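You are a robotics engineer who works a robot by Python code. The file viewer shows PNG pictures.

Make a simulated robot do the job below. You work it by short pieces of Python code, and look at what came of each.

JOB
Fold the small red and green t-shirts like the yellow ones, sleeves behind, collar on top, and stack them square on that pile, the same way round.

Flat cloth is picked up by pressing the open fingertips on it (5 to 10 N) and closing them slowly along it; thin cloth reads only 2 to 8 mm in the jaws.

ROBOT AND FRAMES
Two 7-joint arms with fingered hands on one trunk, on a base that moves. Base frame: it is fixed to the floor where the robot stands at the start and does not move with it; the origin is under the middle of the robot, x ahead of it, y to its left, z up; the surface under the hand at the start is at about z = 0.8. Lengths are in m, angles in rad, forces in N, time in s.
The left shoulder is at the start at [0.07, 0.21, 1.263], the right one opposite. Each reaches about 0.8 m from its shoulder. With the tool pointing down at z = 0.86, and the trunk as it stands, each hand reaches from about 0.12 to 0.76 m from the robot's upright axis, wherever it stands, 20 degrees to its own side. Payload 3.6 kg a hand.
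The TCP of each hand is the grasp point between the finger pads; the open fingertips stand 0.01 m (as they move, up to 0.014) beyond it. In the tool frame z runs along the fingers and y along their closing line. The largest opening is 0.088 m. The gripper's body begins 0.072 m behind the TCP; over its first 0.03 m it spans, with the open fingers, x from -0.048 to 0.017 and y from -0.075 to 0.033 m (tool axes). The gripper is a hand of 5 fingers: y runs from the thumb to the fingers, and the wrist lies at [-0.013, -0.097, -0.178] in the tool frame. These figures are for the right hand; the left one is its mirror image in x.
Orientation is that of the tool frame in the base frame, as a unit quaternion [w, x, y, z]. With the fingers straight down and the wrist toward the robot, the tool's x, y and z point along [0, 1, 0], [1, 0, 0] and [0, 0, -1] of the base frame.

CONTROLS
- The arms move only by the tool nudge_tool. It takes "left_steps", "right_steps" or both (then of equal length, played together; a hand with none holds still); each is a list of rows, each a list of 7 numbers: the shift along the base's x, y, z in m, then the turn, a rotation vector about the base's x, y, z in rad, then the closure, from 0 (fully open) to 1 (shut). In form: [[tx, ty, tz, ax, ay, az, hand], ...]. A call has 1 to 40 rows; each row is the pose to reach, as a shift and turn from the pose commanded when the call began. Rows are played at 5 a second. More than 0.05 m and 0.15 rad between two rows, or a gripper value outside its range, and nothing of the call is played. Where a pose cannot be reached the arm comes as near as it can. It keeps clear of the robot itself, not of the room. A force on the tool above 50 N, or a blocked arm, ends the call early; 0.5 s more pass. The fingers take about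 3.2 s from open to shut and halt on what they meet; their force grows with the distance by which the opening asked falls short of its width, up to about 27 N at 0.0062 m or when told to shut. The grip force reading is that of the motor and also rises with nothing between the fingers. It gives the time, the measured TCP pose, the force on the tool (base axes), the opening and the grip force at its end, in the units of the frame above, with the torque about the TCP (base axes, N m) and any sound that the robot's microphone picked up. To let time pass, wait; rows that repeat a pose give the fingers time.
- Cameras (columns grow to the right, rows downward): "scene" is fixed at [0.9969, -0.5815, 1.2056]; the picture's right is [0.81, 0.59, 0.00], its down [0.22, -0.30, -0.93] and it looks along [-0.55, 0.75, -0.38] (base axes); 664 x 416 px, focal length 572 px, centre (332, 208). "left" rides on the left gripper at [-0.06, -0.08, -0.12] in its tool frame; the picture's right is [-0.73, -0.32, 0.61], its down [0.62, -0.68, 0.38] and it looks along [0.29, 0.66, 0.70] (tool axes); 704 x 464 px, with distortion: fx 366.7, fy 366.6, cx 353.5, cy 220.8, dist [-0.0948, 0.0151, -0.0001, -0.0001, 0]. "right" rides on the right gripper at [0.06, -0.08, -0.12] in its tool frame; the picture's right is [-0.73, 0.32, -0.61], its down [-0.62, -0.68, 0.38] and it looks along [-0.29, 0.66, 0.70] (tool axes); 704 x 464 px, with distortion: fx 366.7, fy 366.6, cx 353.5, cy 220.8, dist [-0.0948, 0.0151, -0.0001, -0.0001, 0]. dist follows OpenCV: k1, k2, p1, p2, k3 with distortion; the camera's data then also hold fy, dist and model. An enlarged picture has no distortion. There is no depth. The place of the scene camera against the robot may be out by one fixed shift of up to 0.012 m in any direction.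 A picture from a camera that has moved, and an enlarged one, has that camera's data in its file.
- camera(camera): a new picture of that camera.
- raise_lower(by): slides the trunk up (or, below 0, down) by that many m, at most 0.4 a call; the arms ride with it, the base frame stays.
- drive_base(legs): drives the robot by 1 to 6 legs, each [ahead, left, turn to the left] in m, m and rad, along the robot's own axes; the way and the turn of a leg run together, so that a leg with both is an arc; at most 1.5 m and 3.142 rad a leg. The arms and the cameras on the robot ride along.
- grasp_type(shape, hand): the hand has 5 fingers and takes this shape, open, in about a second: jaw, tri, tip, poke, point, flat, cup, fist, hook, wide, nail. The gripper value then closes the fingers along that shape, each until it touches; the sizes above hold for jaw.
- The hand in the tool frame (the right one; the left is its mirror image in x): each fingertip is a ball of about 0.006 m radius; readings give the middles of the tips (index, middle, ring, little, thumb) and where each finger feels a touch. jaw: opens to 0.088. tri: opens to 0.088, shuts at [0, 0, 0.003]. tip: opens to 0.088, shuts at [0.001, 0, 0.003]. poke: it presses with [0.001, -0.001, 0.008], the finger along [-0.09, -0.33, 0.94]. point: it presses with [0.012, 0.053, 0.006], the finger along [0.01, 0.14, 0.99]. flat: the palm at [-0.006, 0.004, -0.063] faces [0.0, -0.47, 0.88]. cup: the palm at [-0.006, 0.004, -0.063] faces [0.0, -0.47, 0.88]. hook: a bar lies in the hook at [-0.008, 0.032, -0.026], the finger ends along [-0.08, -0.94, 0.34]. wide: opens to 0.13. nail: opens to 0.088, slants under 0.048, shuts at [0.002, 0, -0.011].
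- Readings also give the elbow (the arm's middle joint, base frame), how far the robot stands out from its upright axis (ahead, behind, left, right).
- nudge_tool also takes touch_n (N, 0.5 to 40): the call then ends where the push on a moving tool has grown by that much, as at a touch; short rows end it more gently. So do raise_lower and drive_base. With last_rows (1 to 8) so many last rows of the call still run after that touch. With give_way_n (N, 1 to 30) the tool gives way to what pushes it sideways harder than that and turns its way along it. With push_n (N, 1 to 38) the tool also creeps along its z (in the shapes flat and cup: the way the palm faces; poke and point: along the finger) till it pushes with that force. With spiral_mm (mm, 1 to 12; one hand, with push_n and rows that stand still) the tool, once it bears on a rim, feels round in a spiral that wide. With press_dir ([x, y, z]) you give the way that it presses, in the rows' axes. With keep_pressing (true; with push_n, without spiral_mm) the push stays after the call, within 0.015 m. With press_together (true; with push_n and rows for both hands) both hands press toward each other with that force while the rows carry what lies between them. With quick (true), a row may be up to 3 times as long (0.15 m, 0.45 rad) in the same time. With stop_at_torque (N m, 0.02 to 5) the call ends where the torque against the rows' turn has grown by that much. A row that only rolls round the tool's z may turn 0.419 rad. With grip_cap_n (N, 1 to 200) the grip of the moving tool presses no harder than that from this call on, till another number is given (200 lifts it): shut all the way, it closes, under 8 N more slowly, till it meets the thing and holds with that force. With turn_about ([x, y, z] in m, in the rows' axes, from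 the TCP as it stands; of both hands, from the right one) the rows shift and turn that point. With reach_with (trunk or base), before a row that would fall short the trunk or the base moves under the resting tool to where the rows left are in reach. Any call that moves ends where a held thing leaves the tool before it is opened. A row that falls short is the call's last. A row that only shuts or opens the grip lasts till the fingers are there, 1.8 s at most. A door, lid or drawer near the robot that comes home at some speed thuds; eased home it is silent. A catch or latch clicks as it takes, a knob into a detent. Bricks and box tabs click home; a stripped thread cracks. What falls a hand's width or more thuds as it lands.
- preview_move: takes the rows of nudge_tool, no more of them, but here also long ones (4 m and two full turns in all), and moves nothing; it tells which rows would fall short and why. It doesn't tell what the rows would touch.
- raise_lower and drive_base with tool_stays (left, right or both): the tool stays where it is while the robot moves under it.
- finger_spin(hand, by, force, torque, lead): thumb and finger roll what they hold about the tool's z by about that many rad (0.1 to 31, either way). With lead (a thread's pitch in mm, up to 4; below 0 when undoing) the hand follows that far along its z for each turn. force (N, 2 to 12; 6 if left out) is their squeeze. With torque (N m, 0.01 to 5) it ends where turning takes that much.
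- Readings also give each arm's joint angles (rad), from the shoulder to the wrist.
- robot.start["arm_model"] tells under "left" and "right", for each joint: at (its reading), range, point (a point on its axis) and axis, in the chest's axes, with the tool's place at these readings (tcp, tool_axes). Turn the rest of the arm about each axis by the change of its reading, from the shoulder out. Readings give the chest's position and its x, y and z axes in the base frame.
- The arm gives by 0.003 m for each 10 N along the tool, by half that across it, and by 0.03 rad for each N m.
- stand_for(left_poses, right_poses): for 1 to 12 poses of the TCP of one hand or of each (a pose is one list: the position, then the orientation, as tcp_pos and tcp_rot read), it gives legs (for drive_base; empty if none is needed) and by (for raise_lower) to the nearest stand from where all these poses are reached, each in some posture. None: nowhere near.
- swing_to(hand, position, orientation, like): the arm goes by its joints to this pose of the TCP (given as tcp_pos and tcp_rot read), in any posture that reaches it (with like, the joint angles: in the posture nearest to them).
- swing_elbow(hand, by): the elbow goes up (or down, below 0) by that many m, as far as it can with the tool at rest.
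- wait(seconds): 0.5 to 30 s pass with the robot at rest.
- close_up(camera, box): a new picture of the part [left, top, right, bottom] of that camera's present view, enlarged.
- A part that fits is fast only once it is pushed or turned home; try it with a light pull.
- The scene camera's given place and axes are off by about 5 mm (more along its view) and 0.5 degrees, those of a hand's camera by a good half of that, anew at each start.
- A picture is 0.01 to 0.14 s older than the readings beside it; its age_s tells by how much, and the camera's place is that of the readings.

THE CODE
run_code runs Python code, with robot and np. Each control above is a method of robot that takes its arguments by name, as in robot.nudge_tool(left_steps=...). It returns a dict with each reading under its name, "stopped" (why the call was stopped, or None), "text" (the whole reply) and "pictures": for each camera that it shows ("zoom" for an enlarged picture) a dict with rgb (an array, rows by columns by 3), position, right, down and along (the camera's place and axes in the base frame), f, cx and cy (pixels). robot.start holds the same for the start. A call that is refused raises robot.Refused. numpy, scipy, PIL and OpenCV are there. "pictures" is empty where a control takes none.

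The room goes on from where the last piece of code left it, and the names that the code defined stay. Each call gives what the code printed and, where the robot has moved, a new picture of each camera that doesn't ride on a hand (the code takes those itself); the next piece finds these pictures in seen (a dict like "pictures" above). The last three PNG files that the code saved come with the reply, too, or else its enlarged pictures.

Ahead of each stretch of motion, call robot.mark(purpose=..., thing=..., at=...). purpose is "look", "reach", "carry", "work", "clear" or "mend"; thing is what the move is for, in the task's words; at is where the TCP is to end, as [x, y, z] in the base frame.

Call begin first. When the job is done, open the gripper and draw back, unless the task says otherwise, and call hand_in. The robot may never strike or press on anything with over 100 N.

Request:
begin()

```text
The code runs in /workdir/runs/start0.
time_s: 0.0
left_tcp_pos: [0.6068, 0.2096, 0.9448]
left_tcp_rot: [-0.001, 0.707, 0.707, -0.001]
left_ft_force: [0.0, 0.0, 0.0]
left_torque: [0.0, 0.0, 0.0]
left_width: 0.0876
left_grip_force: 0.0
left_shape: jaw
left_fingertips: [[-0.0046, 0.049, 0.0013], [0.008, 0.0495, 0.0035], [0.0235, 0.0503, 0.0004], [0.0363, 0.0476, -0.0155], [0.0, -0.05, 0.0007]]
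left_joint angles: [0.527, 0.305, -0.286, 1.599, 0.26, -1.398, 0.284]
left_elbow: [0.243, 0.295, 1.022]
right_tcp_pos: [0.4845, -0.2982, 1.0582]
right_tcp_rot: [0.0, 0.707, 0.707, 0.0]
right_ft_force: [0.0, 0.0, 0.0]
right_torque: [0.0, 0.0, 0.0]
right_width: 0.0876
right_grip_force: 0.1
right_shape: jaw
right_fingertips: [[0.0056, 0.049, 0.0018], [-0.0087, 0.0492, 0.0032], [-0.0226, 0.0499, 0.0004], [-0.0353, 0.0483, -0.0153], [-0.0005, -0.0492, 0.0017]]
right_joint angles: [-0.55, 2.231, 0.182, 2.171, 0.979, -0.574, 1.417]
right_elbow: [0.195, -0.449, 1.412]
trunk travel left (down, up): [-0.798, 0.142]
robot x, y, heading: [0.0004, 0.0014, 0.002]
stands out: [0.67, 0.27, 0.36, 0.53]
chest position: [0.0033, -0.0008, 1.2624]
chest axes: [[1.0, 0.0, -0.0026], [0.0, 1.0, 0.0006], [0.0026, -0.0006, 1.0]]
at 0 s; pictures: scene
```

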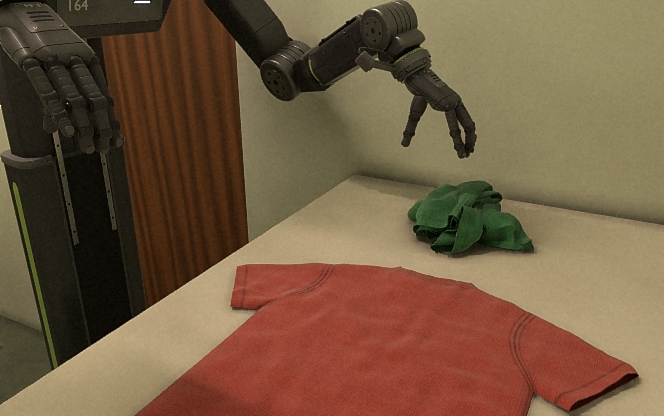

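```python
from PIL import Image
import json
def save(p,name):
    Image.fromarray(p['rgb']).save(name)
    print(name,{k:(np.round(v,4).tolist() if k!='rgb' and not isinstance(v,str) else None) for k,v in p.items()})
r=robot.camera(camera='left'); L0=r['pictures']['left']; save(L0,'l.png')
r=robot.camera(camera='right'); R0=r['pictures']['right']; save(R0,'r.png')
r=robot.camera(camera='scene'); S0=r['pictures']['scene']; save(S0,'s.png')
print(robot.start.keys())
print(robot.start['arm_model'])
```

```text
l.png {'position': [0.5268, 0.1501, 1.0642], 'right': [-0.3244, -0.7247, -0.6081], 'down': [-0.6808, 0.625, -0.3818], 'along': [0.6567, 0.2902, -0.6962], 'f': 366.7, 'cx': 353.5, 'cy': 220.8, 'fy': 366.6, 'dist': [-0.0948, 0.0151, -0.0001, -0.0001, 0.0], 'model': None, 'age_s': 0.025, 'rgb': None}
r.png {'position': [0.4049, -0.2385, 1.1788], 'right': [0.3225, -0.7268, 0.6064], 'down': [-0.6817, -0.6228, -0.384], 'along': [0.6567, -0.2895, -0.6963], 'f': 366.7, 'cx': 353.5, 'cy': 220.8, 'fy': 366.6, 'dist': [-0.0948, 0.0151, -0.0001, -0.0001, 0.0], 'model': None, 'age_s': 0.016, 'rgb': None}
s.png {'position': [0.9969, -0.5815, 1.2056], 'right': [0.8059, 0.5921, 0.0], 'down': [0.2222, -0.3024, -0.9269], 'along': [-0.5488, 0.747, -0.3752], 'f': 571.5, 'cx': 332.0, 'cy': 208.0, 'age_s': 0.019, 'rgb': None}
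dict_keys(['stopped', 'text', 'time_s', 'left_tcp_pos', 'left_tcp_rot', 'left_ft_force', 'left_torque', 'left_width', 'left_grip_force', 'left_shape', 'left_fingertips', 'left_joint angles', 'left_elbow', 'right_tcp_pos', 'right_tcp_rot', 'right_ft_force', 'right_torque', 'right_width', 'right_grip_force', 'right_shape', 'right_fingertips', 'right_joint angles', 'right_elbow', 'trunk travel left (down, up)', 'robot x, y, heading', 'stands out', 'chest position', 'chest axes', 'pictures', 'arm_model'])
{'left': {'at': [0.52779, 0.30613, -0.28571, 1.59855, 0.26075, -1.39783, 0.28449], 'range': [[-1.15192, 2.96706], [-0.40143, 2.56563], [-2.56563, 2.56563], [0.03491, 2.51327], [-2.86234, 2.86234], [-1.41372, 1.41372], [-3.00197, 3.00197]], 'point': [[0.0667, 0.1431, 0.0002], [0.0667, 0.211, 0.0002], [0.1111, 0.2387, -0.0755], [0.24, 0.2955, -0.2402], [0.3346, 0.2783, -0.2232], [0.5043, 0.2235, -0.1371], [0.5375, 0.2234, -0.1809]], 'axis': [[0.0, -1.0, 0.0006], [0.8626, 0.0003, 0.506], [-0.4824, -0.3009, 0.8226], [-0.0968, -0.9151, -0.3915], [-0.8568, 0.2768, -0.4351], [-0.2241, -0.9598, -0.1693], [-0.6049, 0.0008, 0.7963]], 'slides': [False, False, False, False, False, False, False], 'tcp': [0.6018, 0.2107, -0.3145], 'tool_axes': [[0.0006, 1.0, -0.0005], [1.0, -0.0006, 0.0039], [0.0039, -0.0005, -1.0]]}, 'right': {'at': [-0.5496, 2.23088, 0.18151, 2.17067, 0.97983, -0.57509, 1.41633], 'range': [[-1.15192, 2.96706], [-0.40143, 2.56563], [-2.56563, 2.56563], [0.03491, 2.51327], [-2.86234, 2.86234], [-1.41372, 1.41372], [-3.00197, 3.00197]], 'point': [[0.0667, -0.1416, 0.0004], [0.0667, -0.2095, 0.0004], [0.096, -0.2822, 0.0487], [0.1911, -0.4486, 0.1499], [0.2673, -0.4157, 0.0986], [0.3812, -0.3094, -0.0238], [0.4145, -0.3094, -0.0675]], 'axis': [[0.0, -1.0, 0.0006], [-0.8541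, 0.0003, 0.52], [0.3189, -0.7896, 0.5242], [0.2499, 0.6036, 0.7572], [0.5747, 0.5369, -0.6176], [0.7863, -0.1532, 0.5985], [0.6056, -0.0006, -0.7958]], 'slides': [False, False, False, False, False, False, False], 'tcp': [0.4789, -0.2969, -0.2011], 'tool_axes': [[-0.0001, 1.0, -0.0009], [1.0, 0.0001, 0.0047], [0.0047, -0.0009, -1.0]]}}
at 0 s; pictures: l.png, r.png, s.png
```

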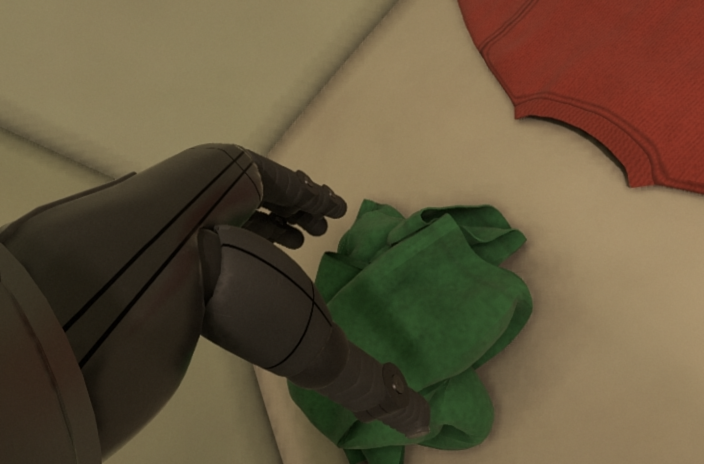

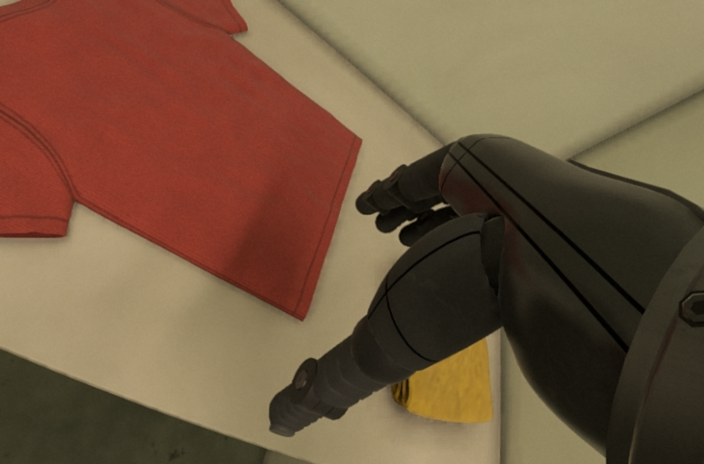

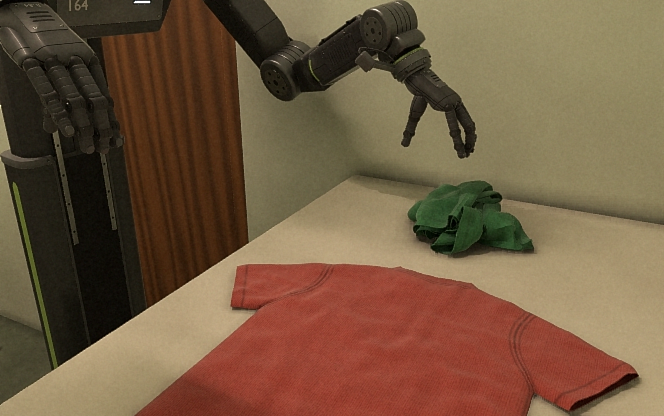

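```python
import cv2
from PIL import ImageDraw
def proj(p,P):
    P=np.asarray(P,float); d=P-np.array(p['position'])
    z=d@np.array(p['along']); x=d@np.array(p['right'])/z; y=d@np.array(p['down'])/z
    if p.get('dist') is not None:
        k1,k2,p1,p2,k3=p['dist']; r2=x*x+y*y; g=1+k1*r2+k2*r2**2+k3*r2**3
        x,y=x*g+2*p1*x*y+p2*(r2+2*x*x), y*g+p1*(r2+2*y*y)+2*p2*x*y
        bad=(r2>2.2)
    else: bad=np.zeros_like(z,bool)
    u=p['f']*x+p['cx']; v=p.get('fy',p['f'])*y+p['cy']
    u=np.where((z>0.01)&~bad,u,-1e4)
    return np.stack([u,v],-1)
def ray(p,uv):
    uv=np.array(uv,float).reshape(-1,2)
    K=np.array([[p['f'],0,p['cx']],[0,p.get('fy',p['f']),p['cy']],[0,0,1]])
    D=np.array(p['dist']) if p.get('dist') is not None else np.zeros(5)
    n=cv2.undistortPointsIter(uv.reshape(-1,1,2),K,D,None,None,(3,50,1e-9)).reshape(-1,2)
    d=n[:,:1]*np.array(p['right'])+n[:,1:]*np.array(p['down'])+np.array(p['along'])
    return d/np.linalg.norm(d,axis=1,keepdims=True)
def unp(p,uv,z=0.8):
    d=ray(p,uv); o=np.array(p['position']); t=(z-o[2])/d[:,2]
    return o+d*t[:,None]
def tri(*obs):
    A=np.zeros((3,3));b=np.zeros(3);ls=[]
    for p,uv in obs:
        d=ray(p,uv)[0];o=np.array(p['position']);M=np.eye(3)-np.outer(d,d);A+=M;b+=M@o;ls.append((M,o))
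    X=np.linalg.solve(A,b); return X,[np.linalg.norm(M@(X-o)) for M,o in ls]
def ortho(p,xr=(0.2,1.1),yr=(-0.9,0.6),z=0.8,s=800,grid=0.1,name=None):
    # up = +x, left = +y
    W=int((yr[1]-yr[0])*s);H=int((xr[1]-xr[0])*s)
    uu,vv=np.meshgrid(np.arange(W),np.arange(H))
    P=np.stack([xr[1]-vv/s,yr[1]-uu/s,np.full(uu.shape,z)],-1)
    m=proj(p,P).astype(np.float32)
    im=cv2.remap(p['rgb'],m[...,0],m[...,1],cv2.INTER_CUBIC)
    im=np.clip(im.astype(float)*1.3,0,255).astype(np.uint8)
    I=Image.fromarray(im)
    if grid:
        d=ImageDraw.Draw(I,'RGBA')
        for x in np.arange(np.ceil(xr[0]/grid-1e-6)*grid,xr[1],grid):
            v=(xr[1]-x)*s; d.line([(0,v),(W,v)],fill=(0,255,255,70)); d.text((2,v-10),f'x{x:.2f}',fill=(255,255,255))
        for y in np.arange(np.ceil(yr[0]/grid-1e-6)*grid,yr[1],grid):
            u=(yr[1]-y)*s; d.line([(u,0),(u,H)],fill=(0,255,255,70)); d.text((u+2,2),f'y{y:.2f}',fill=(255,255,255))
    if name: I.save(name)
    return I
ortho(S0,name='os.png');ortho(R0,name='or.png');ortho(L0,name='ol.png')
print(tri((S0,(475,285)),(L0,(629,186))))
print(tri((S0,(398,267)),(L0,(516,118))))
print(tri((S0,(231,308)),(R0,(66,236))))
print(tri((S0,(638,376)),(R0,(247,29))),tri((S0,(565,412)),(R0,(247,29))))
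```

```text
(array([0.69217279, 0.08675141, 0.78814627]), [np.float64(0.054804011910363784), np.float64(0.05480401191036389)])
(array([0.67265252, 0.07416297, 0.84023119]), [np.float64(0.03690466307458378), np.float64(0.036904663074583885)])
(array([ 0.51498711, -0.14889743,  0.80873416]), [np.float64(0.002290231344405775), np.float64(0.002290231344405701)])
(array([ 0.95353442, -0.06588663,  0.82176919]), [np.float64(0.03752234427756375), np.float64(0.037522344277563936)]) (array([ 0.91766356, -0.09069967,  0.81011113]), [np.float64(0.0015756262733595573), np.float64(0.0015756262733595526)])
at 0 s; pictures: os.png, or.png, ol.png
```

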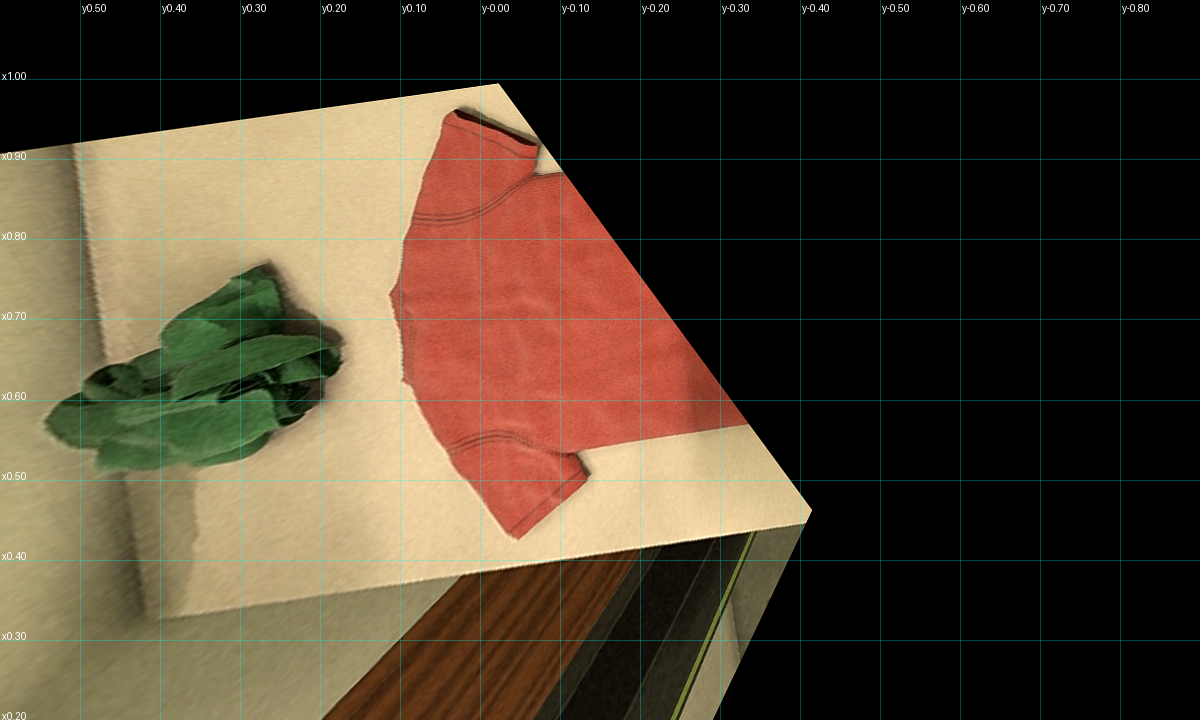

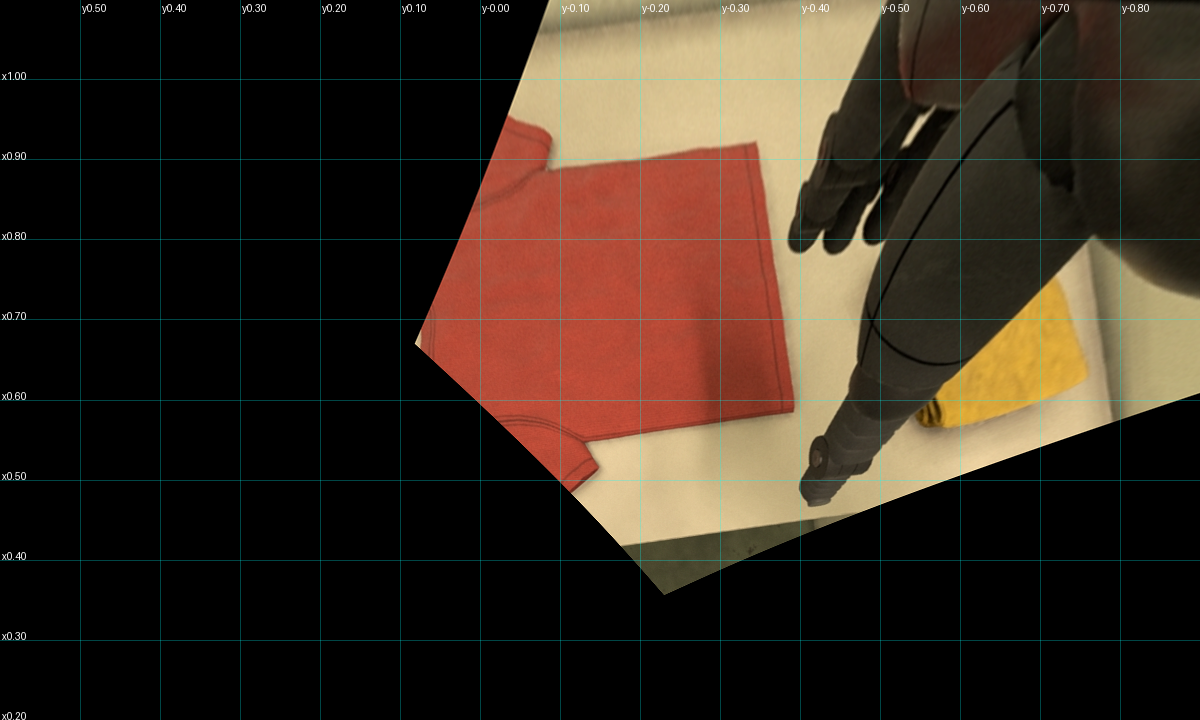

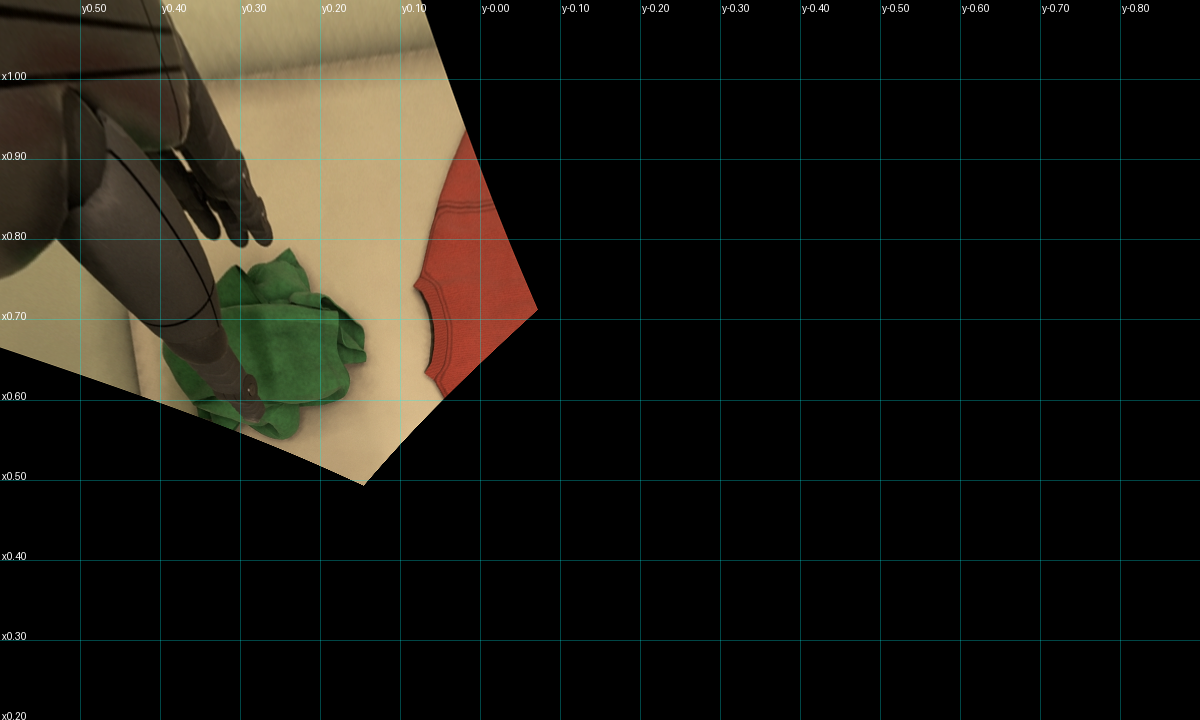

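```python
def zoom(cam,box,name):
    r=robot.close_up(camera=cam,box=box); p=r['pictures']['zoom']; Image.fromarray(np.clip(p['rgb']*1.3,0,255).astype(np.uint8)).save(name); print(p['rgb'].shape); return p
z1=zoom('scene',[390,160,560,270],'z1.png')
z2=zoom('left',[480,60,704,210],'z2.png')
z3=zoom('right',[370,320,530,440],'z3.png')
```

```text
(416, 664, 3)
(461, 704, 3)
(461, 704, 3)
at 0 s; pictures: z1.png, z2.png, z3.png
```

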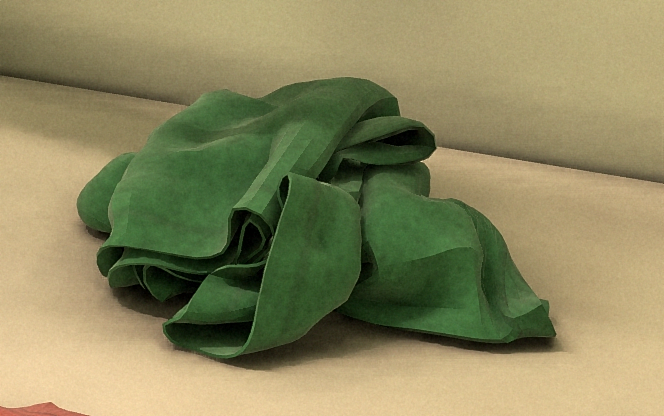

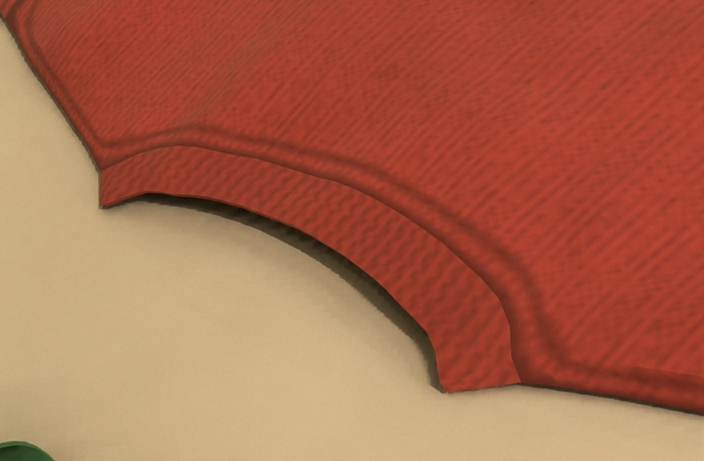

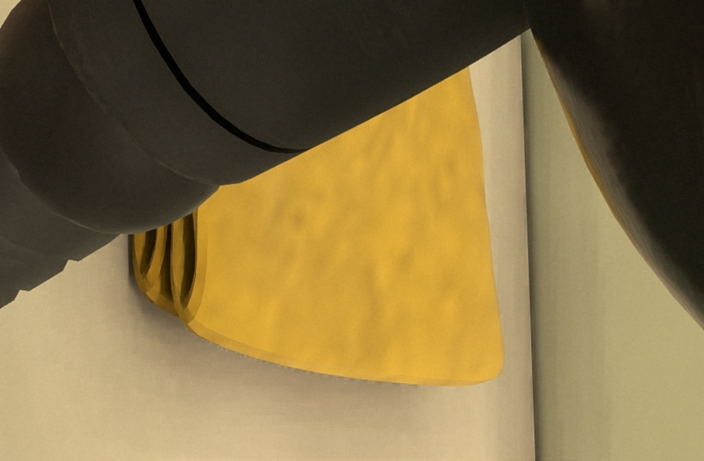

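```python
from scipy.spatial.transform import Rotation as Rot, Slerp
TA=np.radians(8.4)
U=np.array([np.cos(TA),np.sin(TA),0]);V=np.array([-np.sin(TA),np.cos(TA),0]);Z=np.array([0,0,1.])
def T(u,v,z): return U*u+V*v+Z*z
def toT(P):
    P=np.asarray(P); return np.stack([P@U,P@V,P@Z],-1)
RD=Rot.from_matrix(np.array([[0,1,0],[1,0,0],[0,0,-1.]]).T)
def ori(yaw=0,pitch=0,roll=0):
    # degrees; yaw against the table's u axis; pitch>0 swings the fingertips forward (tool +y side); roll about heading
    return Rot.from_euler('z',TA+np.radians(yaw))*Rot.from_euler('x',np.radians(roll))*Rot.from_euler('y',-np.radians(pitch))*RD
def q2R(q): return Rot.from_quat([q[1],q[2],q[3],q[0]])
def R2q(R):
    q=R.as_quat(); return [float(q[3]),float(q[0]),float(q[1]),float(q[2])]
st=dict(robot.start); grip={'left':0.0,'right':0.0}
def upd(r):
    for k,v in r.items():
        if k!='pictures': st[k]=v
    return r
def pose(h): return np.array(st[h+'_tcp_pos']),q2R(st[h+'_tcp_rot'])
def show():
    print('t',st['time_s'],'stopped:',st.get('stopped'))
    for h in('left','right'):
        print(h,'T',np.round(toT(st[h+'_tcp_pos']),4),'F',st[h+'_ft_force'],'w',st[h+'_width'],'g',st[h+'_grip_force'],'elb',np.round(toT(st[h+'_elbow']),3),'q',st[h+'_joint angles'])
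from scipy.interpolate import PchipInterpolator
def plan(ways,speed=0.04,wspeed=0.12,n=None,ease=True):
    # ways: {hand:[(pos,R or None,grip or None),...]}, same count for both hands
    K=len(next(iter(ways.values()))); dat={}
    for h,w in ways.items():
        p0,R0_=pose(h);Ps=[p0];Rs=[R0_];Gs=[grip[h]]
        for (p,R,g) in w:
            Ps.append(np.array(p,float) if p is not None else Ps[-1]);Rs.append(R if R is not None else Rs[-1]);Gs.append(g if g is not None else Gs[-1])
        dat[h]=(np.array(Ps),Rs,np.array(Gs))
    dur=np.array([max(max(np.linalg.norm(d[0][i+1]-d[0][i])/speed,(d[1][i+1]*d[1][i].inv()).magnitude()/wspeed,0.3) for d in dat.values()) for i in range(K)])
    ts=np.r_[0,np.cumsum(dur)]
    N=n or int(np.ceil(ts[-1]*(1.15 if ease else 1)))+(1 if ease else 0)
    while True:
        s=np.arange(1,N+1)/N
        if ease:
            g_=np.linspace(0,1,400);a=min(0.3,2.5/N);vel=np.clip(np.minimum(g_,1-g_)/a,0.15,1);c=np.r_[0,np.cumsum((vel[1:]+vel[:-1])/2)];s=np.interp(s,g_,c/c[-1])
        t=np.clip(s*ts[-1],0,ts[-1]);out={};ok=True
        for h,(Ps,Rs,Gs) in dat.items():
            P=PchipInterpolator(ts,Ps)(t) if K>1 else Ps[0]+(Ps[1]-Ps[0])*s[:,None]
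            R=Slerp(ts,Rot.concatenate(Rs))(t);G=np.interp(t,ts,Gs)
            rv=(R*Rs[0].inv()).as_rotvec()
            out[h]=np.c_[P-Ps[0],rv,np.clip(G,0,1)]
            dp=np.linalg.norm(np.diff(np.r_[[Ps[0]],P],axis=0),axis=1).max()
            RR=Rot.concatenate([Rs[0],R]);dr=(RR[1:]*RR[:-1].inv()).magnitude().max()
            if dp>max(0.0495,speed*1.24) or dr>max(0.148,wspeed*1.23): ok=False
        if ok: return out
        N+=1
def prev(rows):
    r=robot.preview_move(**{h+'_steps':v[:40].tolist() for h,v in rows.items()}); print(r['text']); return r
def play(rows,**kw):
    N=len(next(iter(rows.values()))); assert N<=40,N
    r=upd(robot.nudge_tool(**{h+'_steps':np.asarray(v).tolist() for h,v in rows.items()},**kw))
    for h,v in rows.items(): grip[h]=float(np.asarray(v)[-1][6])
    return r
def go(left=None,right=None,speed=0.04,wspeed=0.12,n=None,ease=True,**kw):
    w={h:v for h,v in(('left',left),('right',right)) if v is not None}
    return play(plan(w,speed,wspeed,n,ease),**kw)
def mark(purpose,thing,at): robot.mark(purpose=purpose,thing=thing,at=[float(x) for x in at])
def cam(c,name=None):
    p=robot.camera(camera=c)['pictures'][c]
    if name: Image.fromarray(np.clip(p['rgb']*1.3,0,255).astype(np.uint8)).save(name)
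    return p
def orthoT(p,ur=(0.33,1.08),vr=(-0.92,0.42),z=0.8,s=900,grid=0.1,name=None,gain=1.3):
    W=int((vr[1]-vr[0])*s);H=int((ur[1]-ur[0])*s)
    a,b=np.meshgrid(np.arange(W),np.arange(H))
    P=(ur[1]-b/s)[...,None]*U+(vr[1]-a/s)[...,None]*V+Z*z
    m=proj(p,P).astype(np.float32)
    im=cv2.remap(p['rgb'],m[...,0],m[...,1],cv2.INTER_CUBIC)
    I=Image.fromarray(np.clip(im.astype(float)*gain,0,255).astype(np.uint8))
    if grid:
        d=ImageDraw.Draw(I,'RGBA')
        for x in np.arange(np.ceil(ur[0]/grid-1e-6)*grid,ur[1],grid):
            v=(ur[1]-x)*s; d.line([(0,v),(W,v)],fill=(0,255,255,70)); d.text((2,v-10),f'u{x:.2f}',fill=(0,80,255))
        for y in np.arange(np.ceil(vr[0]/grid-1e-6)*grid,vr[1],grid):
            u=(vr[1]-y)*s; d.line([(u,0),(u,H)],fill=(0,255,255,70)); d.text((u+2,2),f'v{y:.2f}',fill=(0,80,255))
    if name: I.save(name)
    return I
show()
rows=plan({'right':[(T(0.50,-0.52,1.06),ori(-50),0)]})
print(len(rows['right'])); r=prev(rows); print(r.keys())
orthoT(R0,name='or.png');orthoT(S0,name='os.png')
```

```text
t 0.0 stopped: None
left T [0.6309 0.1187 0.9448] F [0.0, 0.0, 0.0] w 0.0876 g 0.0 elb [0.283 0.256 1.022] q [0.527, 0.305, -0.286, 1.599, 0.26, -1.398, 0.284]
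right T [ 0.4357 -0.3658  1.0582] F [0.0, 0.0, 0.0] w 0.0876 g 0.1 elb [ 0.127 -0.473  1.412] q [-0.55, 2.231, 0.182, 2.171, 0.979, -0.574, 1.417]
8
every row is in reach
right fingertips at the last pose, as now bent (base frame): [[0.609, -0.47, 1.059], [0.601, -0.481, 1.058], [0.591, -0.491, 1.061], [0.581, -0.5, 1.077], [0.532, -0.408, 1.06]]
dict_keys(['stopped', 'text', 'every row is in reach', 'right fingertips at the last pose, as now bent (base frame)', 'pictures'])
at 0 s; pictures: scene, or.png, os.png
```

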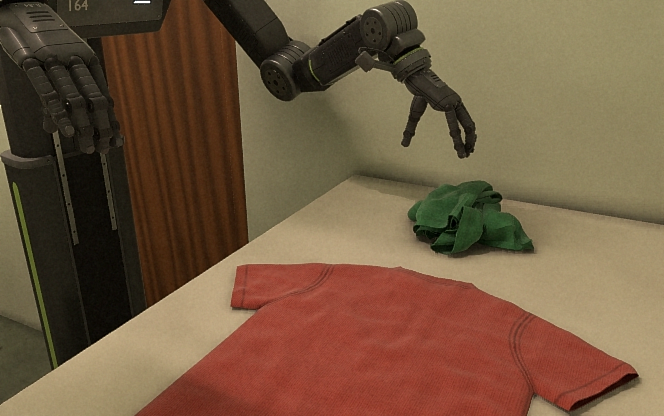

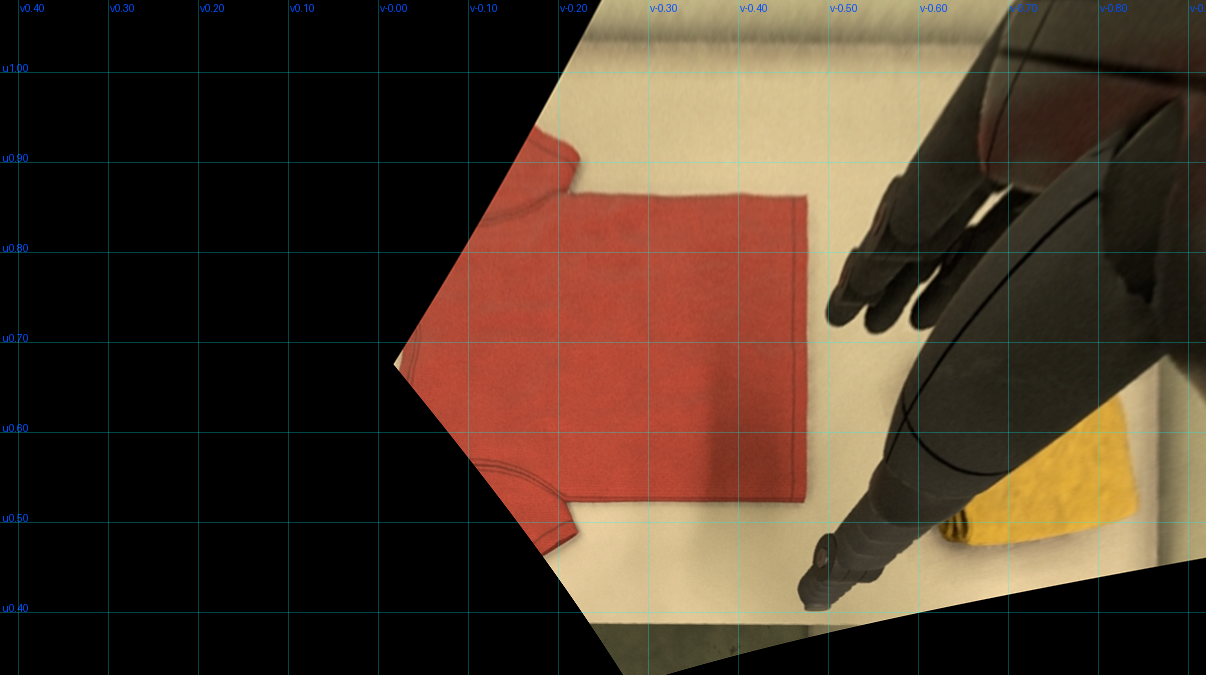

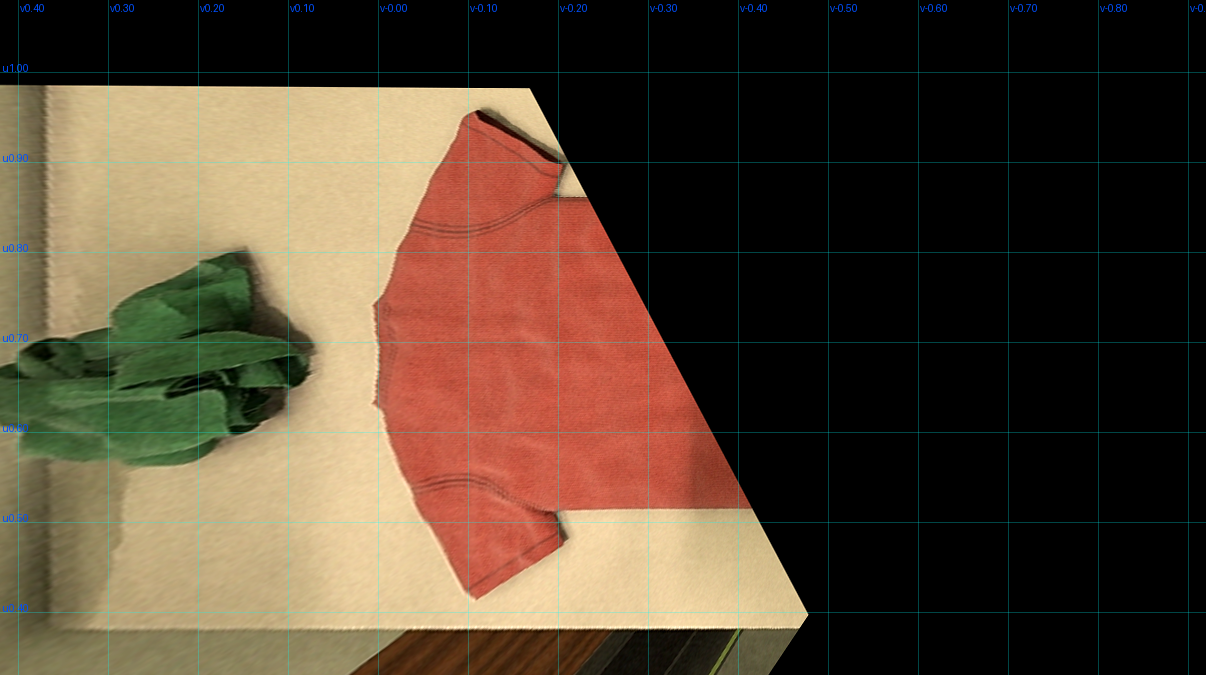

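```python
mark('look','pile of yellow t-shirts',T(0.50,-0.56,1.06))
r=go(right=[(T(0.50,-0.56,1.06),ori(-50),0)]); show()
R1=cam('right','r.png'); orthoT(R1,ur=(0.33,1.08),vr=(-0.95,-0.2),z=0.83,s=1100,name='or.png')
```

```text
t 2.9 stopped: None
left T [0.631  0.1185 0.9446] F [-0.1, 0.0, 0.2] w 0.0876 g 0.0 elb [0.283 0.256 1.022] q [0.527, 0.305, -0.286, 1.599, 0.26, -1.398, 0.284]
right T [ 0.4985 -0.559   1.0614] F [0.7, 0.1, -0.5] w 0.0876 g 0.1 elb [ 0.173 -0.463  1.391] q [-0.785, 2.309, 0.204, 1.529, 1.408, -0.677, 1.429]
at 3 s; pictures: scene, r.png, or.png
```

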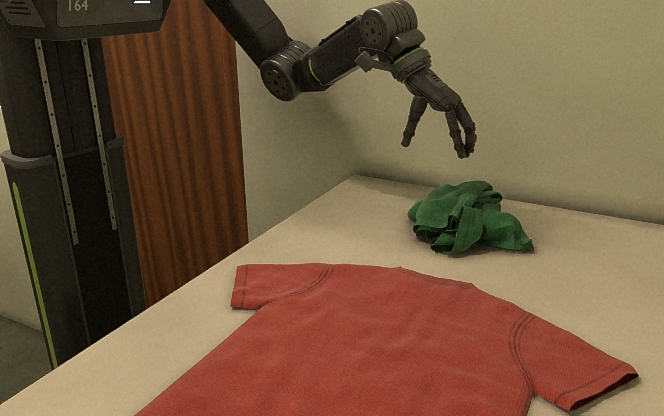

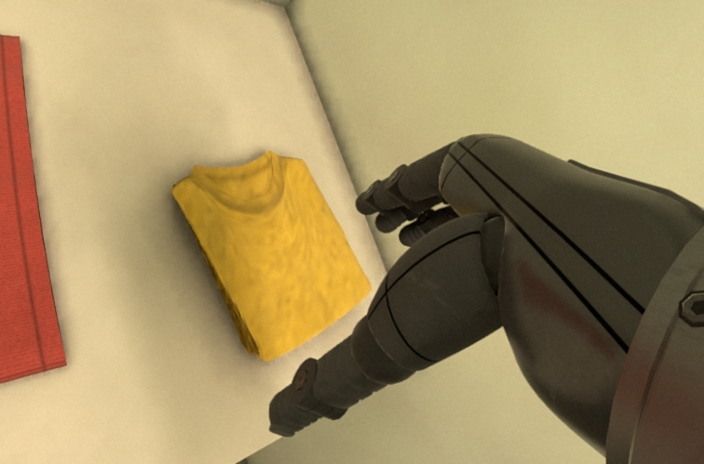

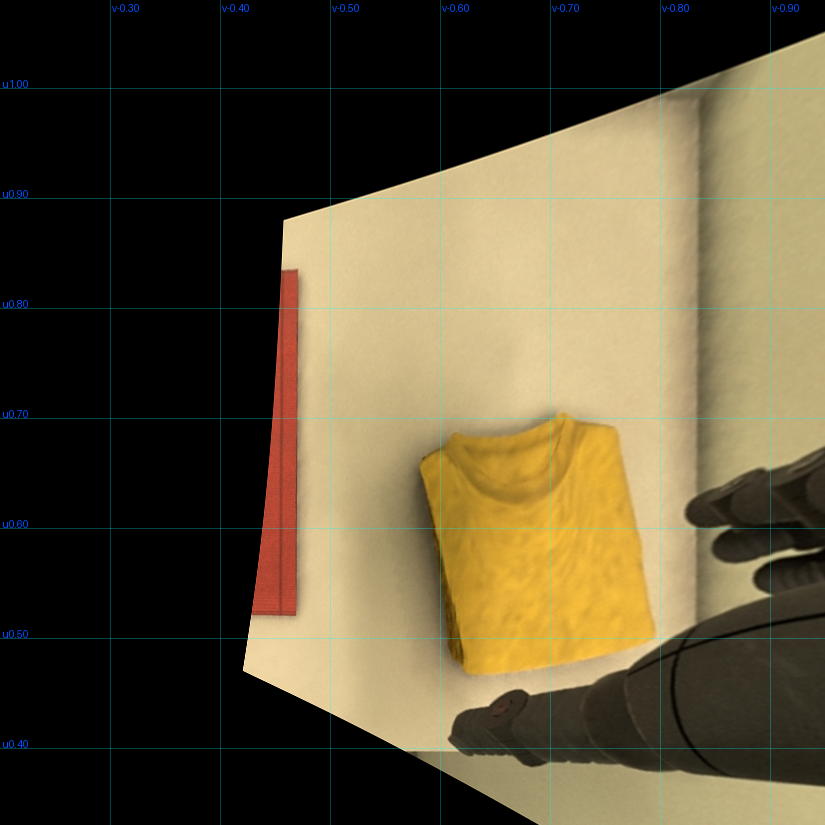

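```python
zy=zoom('right',[130,130,400,380],'z1.png')
zy2=zoom('right',[165,230,315,370],'z2.png')
print(zy['f'],zy['cx'],zy['cy'])
X,e=tri((R0,(492,421)),(R1,(371,290)));print(toT(X),e)
X,e=tri((R0,(302,321)),(R1,(66,365)));print(toT(X),e)
X,e=tri((R0,(362,139)),(R1,(20,36)));print(toT(X),e)
X,e=tri((R0,(411,413)),(R1,(265,360)));print(toT(X),e)
orthoT(zy,ur=(0.42,0.74),vr=(-0.85,-0.53),z=0.83,s=2500,grid=0.02,name='or.png')
```

```text
(461, 704, 3)
(461, 704, 3)
642.6 517.2 165.8
[ 0.49656349 -0.79056554  0.83480156] [np.float64(0.0022061523871870913), np.float64(0.002206152387187234)]
[ 0.52146946 -0.46997117  0.80384383] [np.float64(0.0014596878860380507), np.float64(0.001459687886038067)]
[ 0.85750341 -0.47258446  0.80622233] [np.float64(0.0012707224342791506), np.float64(0.001270722434279119)]
[ 0.4659501  -0.62488074  0.836405  ] [np.float64(0.0044581686978364616), np.float64(0.0044581686978364034)]
at 3 s; pictures: z1.png, z2.png, or.png
```

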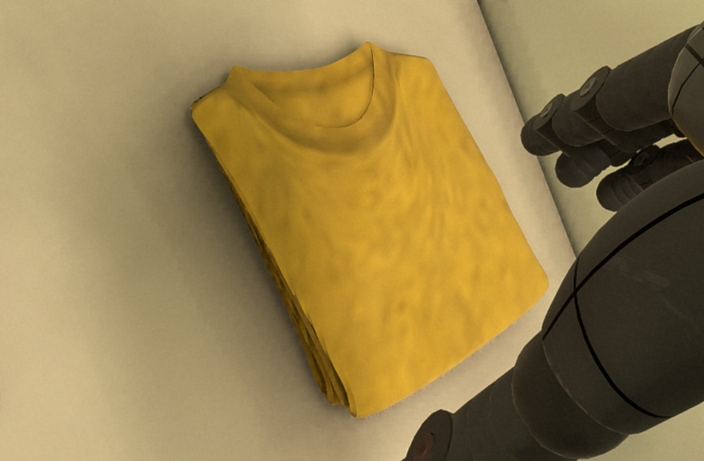

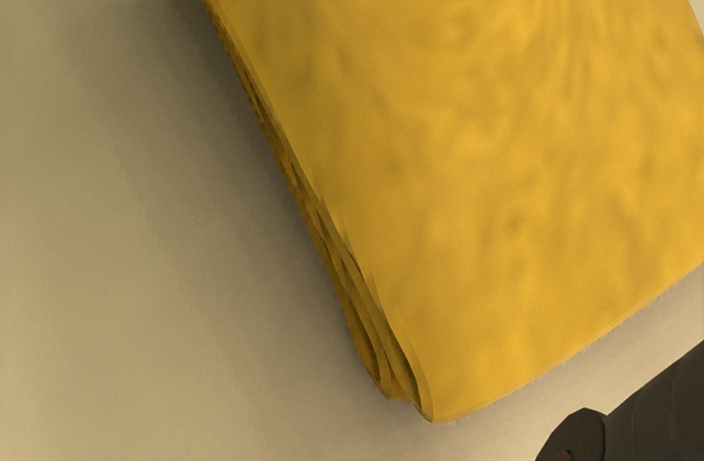

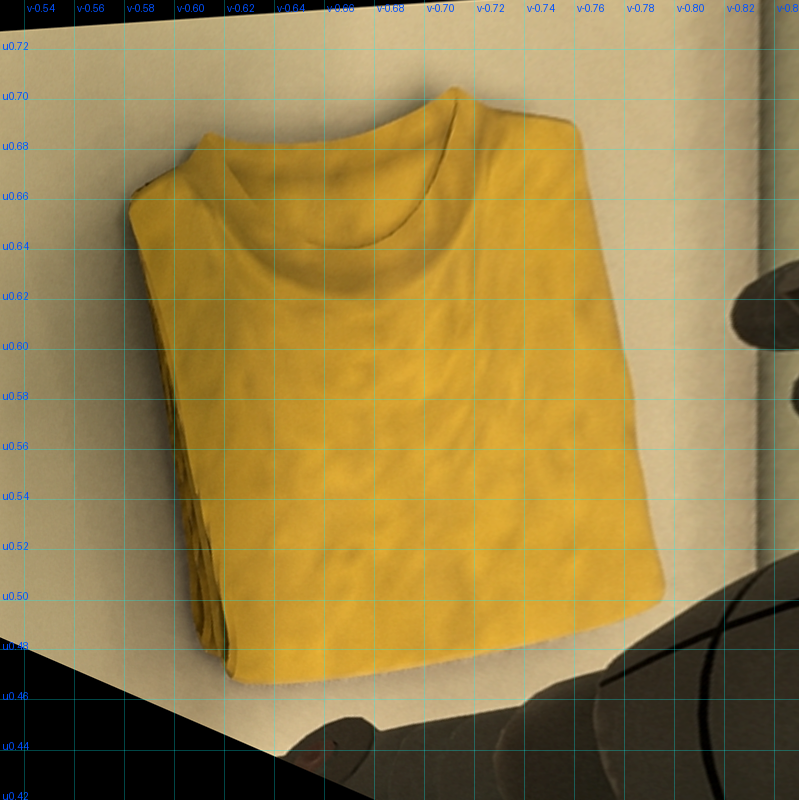

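```python
def P7(p,R): return [float(x) for x in p]+R2q(R)
for ul in (0.80,0.86,0.90,0.95,1.0):
    r=robot.stand_for(left_poses=[P7(T(ul,-0.14,0.805),ori(0)),P7(T(0.47,-0.14,0.805),ori(0))],right_poses=[P7(T(min(ul,0.84),-0.45,0.805),ori(0)),P7(T(0.54,-0.45,0.805),ori(0))])
    print(ul,r['text'])
print(st['stands out'],st['robot x, y, heading'],st['chest position'])
zz=zoom('scene',[0,100,330,416],'z1.png')
```

```text
0.8 legs: [[0.3, -0.15, 0.0]]
by: 0.0
0.86 legs: [[0.375, -0.15, 0.0]]
by: 0.0
0.9 legs: [[0.375, -0.15, 0.0]]
by: 0.0
0.95 legs: [[0.45, -0.225, 0.0]]
by: 0.0
1.0 legs: [[0.45, -0.225, 0.0]]
by: 0.0
[0.67, 0.27, 0.36, 0.55] [0.0004, 0.0014, 0.002] [0.0036, -0.001, 1.2623]
(416, 664, 3)
at 3 s; pictures: scene, z1.png
```

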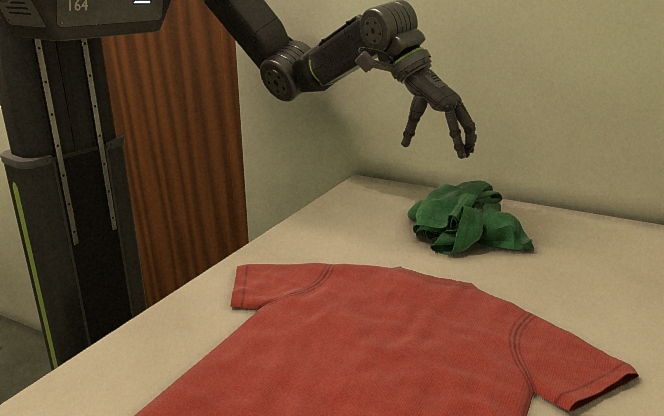

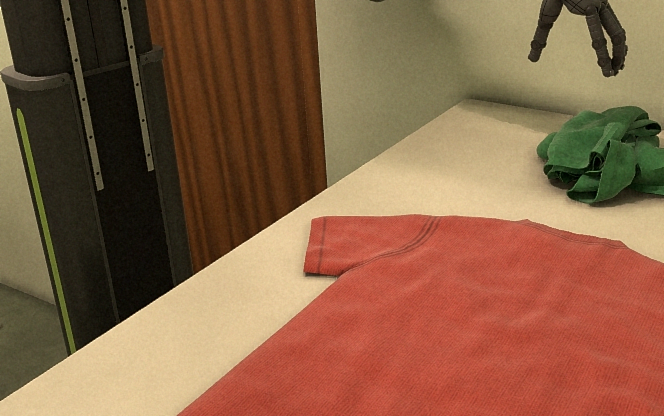

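```python
from scipy.optimize import least_squares
AM=robot.start['arm_model']
def rod(a,t):
    K=np.array([[0,-a[2],a[1]],[a[2],0,-a[0]],[-a[1],a[0],0]]);return np.eye(3)+np.sin(t)*K+(1-np.cos(t))*K@K
_AM={h:(np.array(m['at']),np.array(m['point']),np.array(m['axis'])/np.linalg.norm(m['axis'],axis=1,keepdims=True),np.array(m['tcp']),np.array(m['tool_axes']).T,np.array(m['range'])) for h,m in AM.items()}
def fk(h,q):
    at,pt,ax,tcp,ta,_=_AM[h];R=np.eye(3);t=np.zeros(3);J=[];A=[]
    for i in range(7):
        J.append(R@pt[i]+t);A.append(R@ax[i]);Ri=rod(ax[i],q[i]-at[i]);t=t+R@(pt[i]-Ri@pt[i]);R=R@Ri
    return R@tcp+t,R@ta,np.array(J),np.array(A)
def chest_now(): return np.array(st['chest position']),np.array(st['chest axes']).T
def chest_at(u,v,yaw=0,z=1.2624): return T(u,v,z),Rot.from_euler('z',TA+np.radians(yaw)).as_matrix()
def ik(h,p,R,ch=None,q0=None,margin=0.05,w=0.002):
    c,C=ch or chest_now();pl=C.T@(np.array(p)-c);Rl=C.T@R.as_matrix();rg=_AM[h][5]
    q0=np.clip(np.array(st[h+'_joint angles'] if q0 is None else q0),rg[:,0]+margin+1e-3,rg[:,1]-margin-1e-3)
    def f(q):
        a,B,_,_=fk(h,q);return np.r_[a-pl,0.2*Rot.from_matrix(B@Rl.T).as_rotvec(),w*(q-q0)]
    s=least_squares(f,q0,bounds=(rg[:,0]+margin,rg[:,1]-margin),max_nfev=60)
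    J=fk(h,s.x)[2]
    return s.x,np.linalg.norm(s.fun[:6]),(C@J.T).T+c
def ikbest(h,p,R,ch=None,n=6):
    rs=np.random.RandomState(0);rg=_AM[h][5];best=None
    seeds=[st[h+'_joint angles'],[0.5,0.4,0,1.5,0,-1.2,0],[0,1.5,0,1.5,0.8*(1 if h=='right' else -1),-0.6,1.0*(1 if h=='right' else -1)]]+[rs.uniform(rg[:,0],rg[:,1])*0.7 for _ in range(n-3)]
    for s in seeds:
        r=ik(h,p,R,ch,s)
        if best is None or r[1]<best[1]: best=r
        if r[1]<1e-3: break
    return best
for h in('left','right'):
    a,B,J,_=fk(h,st[h+'_joint angles']);c,C=chest_now();print(C@a+c,st[h+'_tcp_pos'],C@J[3]+c,st[h+'_elbow'])
for cz in (1.40,1.26,1.16):
    print('chest',cz)
    for yaw in (-90,-60,-30,0,30,60,90,120):
        s=''
        for d in np.arange(0.25,0.82,0.05):
            q,e,J=ikbest('right',T(d,-0.15,0.805),ori(yaw),chest_at(0,0,0,cz),n=4); s+= ' %.2f'%d if e<0.002 else '  -- '
        print(yaw,s)
```

```text
[0.60426524 0.20935835 0.94595979] [0.6069, 0.2094, 0.9446] [0.24278432 0.29435109 1.02144222] [0.243, 0.295, 1.022]
[ 0.57225119 -0.47971704  1.06381231] [0.5748, -0.4802, 1.0614] [ 0.23945003 -0.43354939  1.3913024 ] [0.239, -0.433, 1.391]
chest 1.4
-90  0.25 0.30 0.35 0.40 0.45  --   --   --   --   --   --   -- 
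-60  0.25 0.30 0.35 0.40 0.45 0.50  --   --   --   --   --   -- 
-30  0.25 0.30 0.35 0.40 0.45 0.50 0.55  --   --   --   --   -- 
0  0.25 0.30 0.35 0.40 0.45 0.50 0.55  --   --   --   --   -- 
30  0.25 0.30 0.35 0.40 0.45 0.50 0.55  --   --   --   --   -- 
60  0.25 0.30 0.35 0.40 0.45 0.50  --   --   --   --   --   -- 
90  0.25 0.30 0.35 0.40 0.45  --   --   --   --   --   --   -- 
120  0.25 0.30 0.35 0.40  --   --   --   --   --   --   --   -- 
chest 1.26
-90   --   --   --   --   --  0.50 0.55  --   --   --   --   -- 
-60  0.25 0.30 0.35  --   --   --  0.55 0.60  --   --   --   -- 
-30  0.25 0.30 0.35 0.40 0.45 0.50 0.55 0.60 0.65  --   --   -- 
0  0.25 0.30 0.35 0.40 0.45 0.50 0.55 0.60 0.65  --   --   -- 
30  0.25 0.30 0.35 0.40 0.45 0.50 0.55 0.60 0.65  --   --   -- 
60  0.25 0.30 0.35 0.40 0.45 0.50 0.55 0.60  --   --   --   -- 
90  0.25 0.30 0.35 0.40 0.45 0.50 0.55  --   --   --   --   -- 
120  0.25 0.30 0.35 0.40 0.45 0.50  --   --   --   --   --   -- 
chest 1.16
-90   --   --   --   --   --  0.50 0.55 0.60  --   --   --   -- 
-60   --   --   --   --  0.45 0.50 0.55 0.60 0.65  --   --   -- 
-30   --   --   --  0.40 0.45 0.50 0.55 0.60 0.65 0.70  --   -- 
0   --   --  0.35 0.40 0.45 0.50 0.55 0.60 0.65 0.70  --   -- 
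30   --   --  0.35 0.40 0.45 0.50 0.55 0.60 0.65 0.70  --   -- 
60   --  0.30 0.35 0.40 0.45 0.50 0.55 0.60 0.65  --   --   -- 
90  0.25 0.30 0.35 0.40 0.45 0.50 0.55 0.60  --   --   --   -- 
120  0.25 0.30 0.35 0.40 0.45 0.50 0.55  --   --   --   --   --
at 3 s; pictures: none, as the robot has not moved
```

```python
tgt=T(0.33,-0.27,0.97)
rows=plan({'right':[(tgt,ori(0,-10),0)]}); prev(rows)
mark('look','room for the base under the table',tgt)
play(rows); show(); print(st['stands out'])
R2=cam('right','r.png')
Image.fromarray(np.clip(255*(R2['rgb']/255.)**0.5,0,255).astype(np.uint8)).save('r2.png')
```

```text
every row is in reach
right fingertips at the last pose, as now bent (base frame): [[0.413, -0.207, 0.959], [0.416, -0.221, 0.958], [0.418, -0.235, 0.961], [0.421, -0.247, 0.977], [0.317, -0.226, 0.977]]
t 6.3 stopped: None
left T [0.6308 0.1189 0.9449] F [-0.3, -0.1, 0.1] w 0.0876 g 0.1 elb [0.283 0.256 1.022] q [0.529, 0.305, -0.286, 1.597, 0.26, -1.398, 0.284]
right T [ 0.3303 -0.2706  0.9699] F [0.5, -0.2, 0.5] w 0.0876 g 0.0 elb [ 0.176 -0.474  1.366] q [-0.895, 2.251, 0.314, 2.463, 0.621, -0.794, 1.742]
[0.67, 0.27, 0.36, 0.52]
at 6 s; pictures: scene, r.png, r2.png
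```

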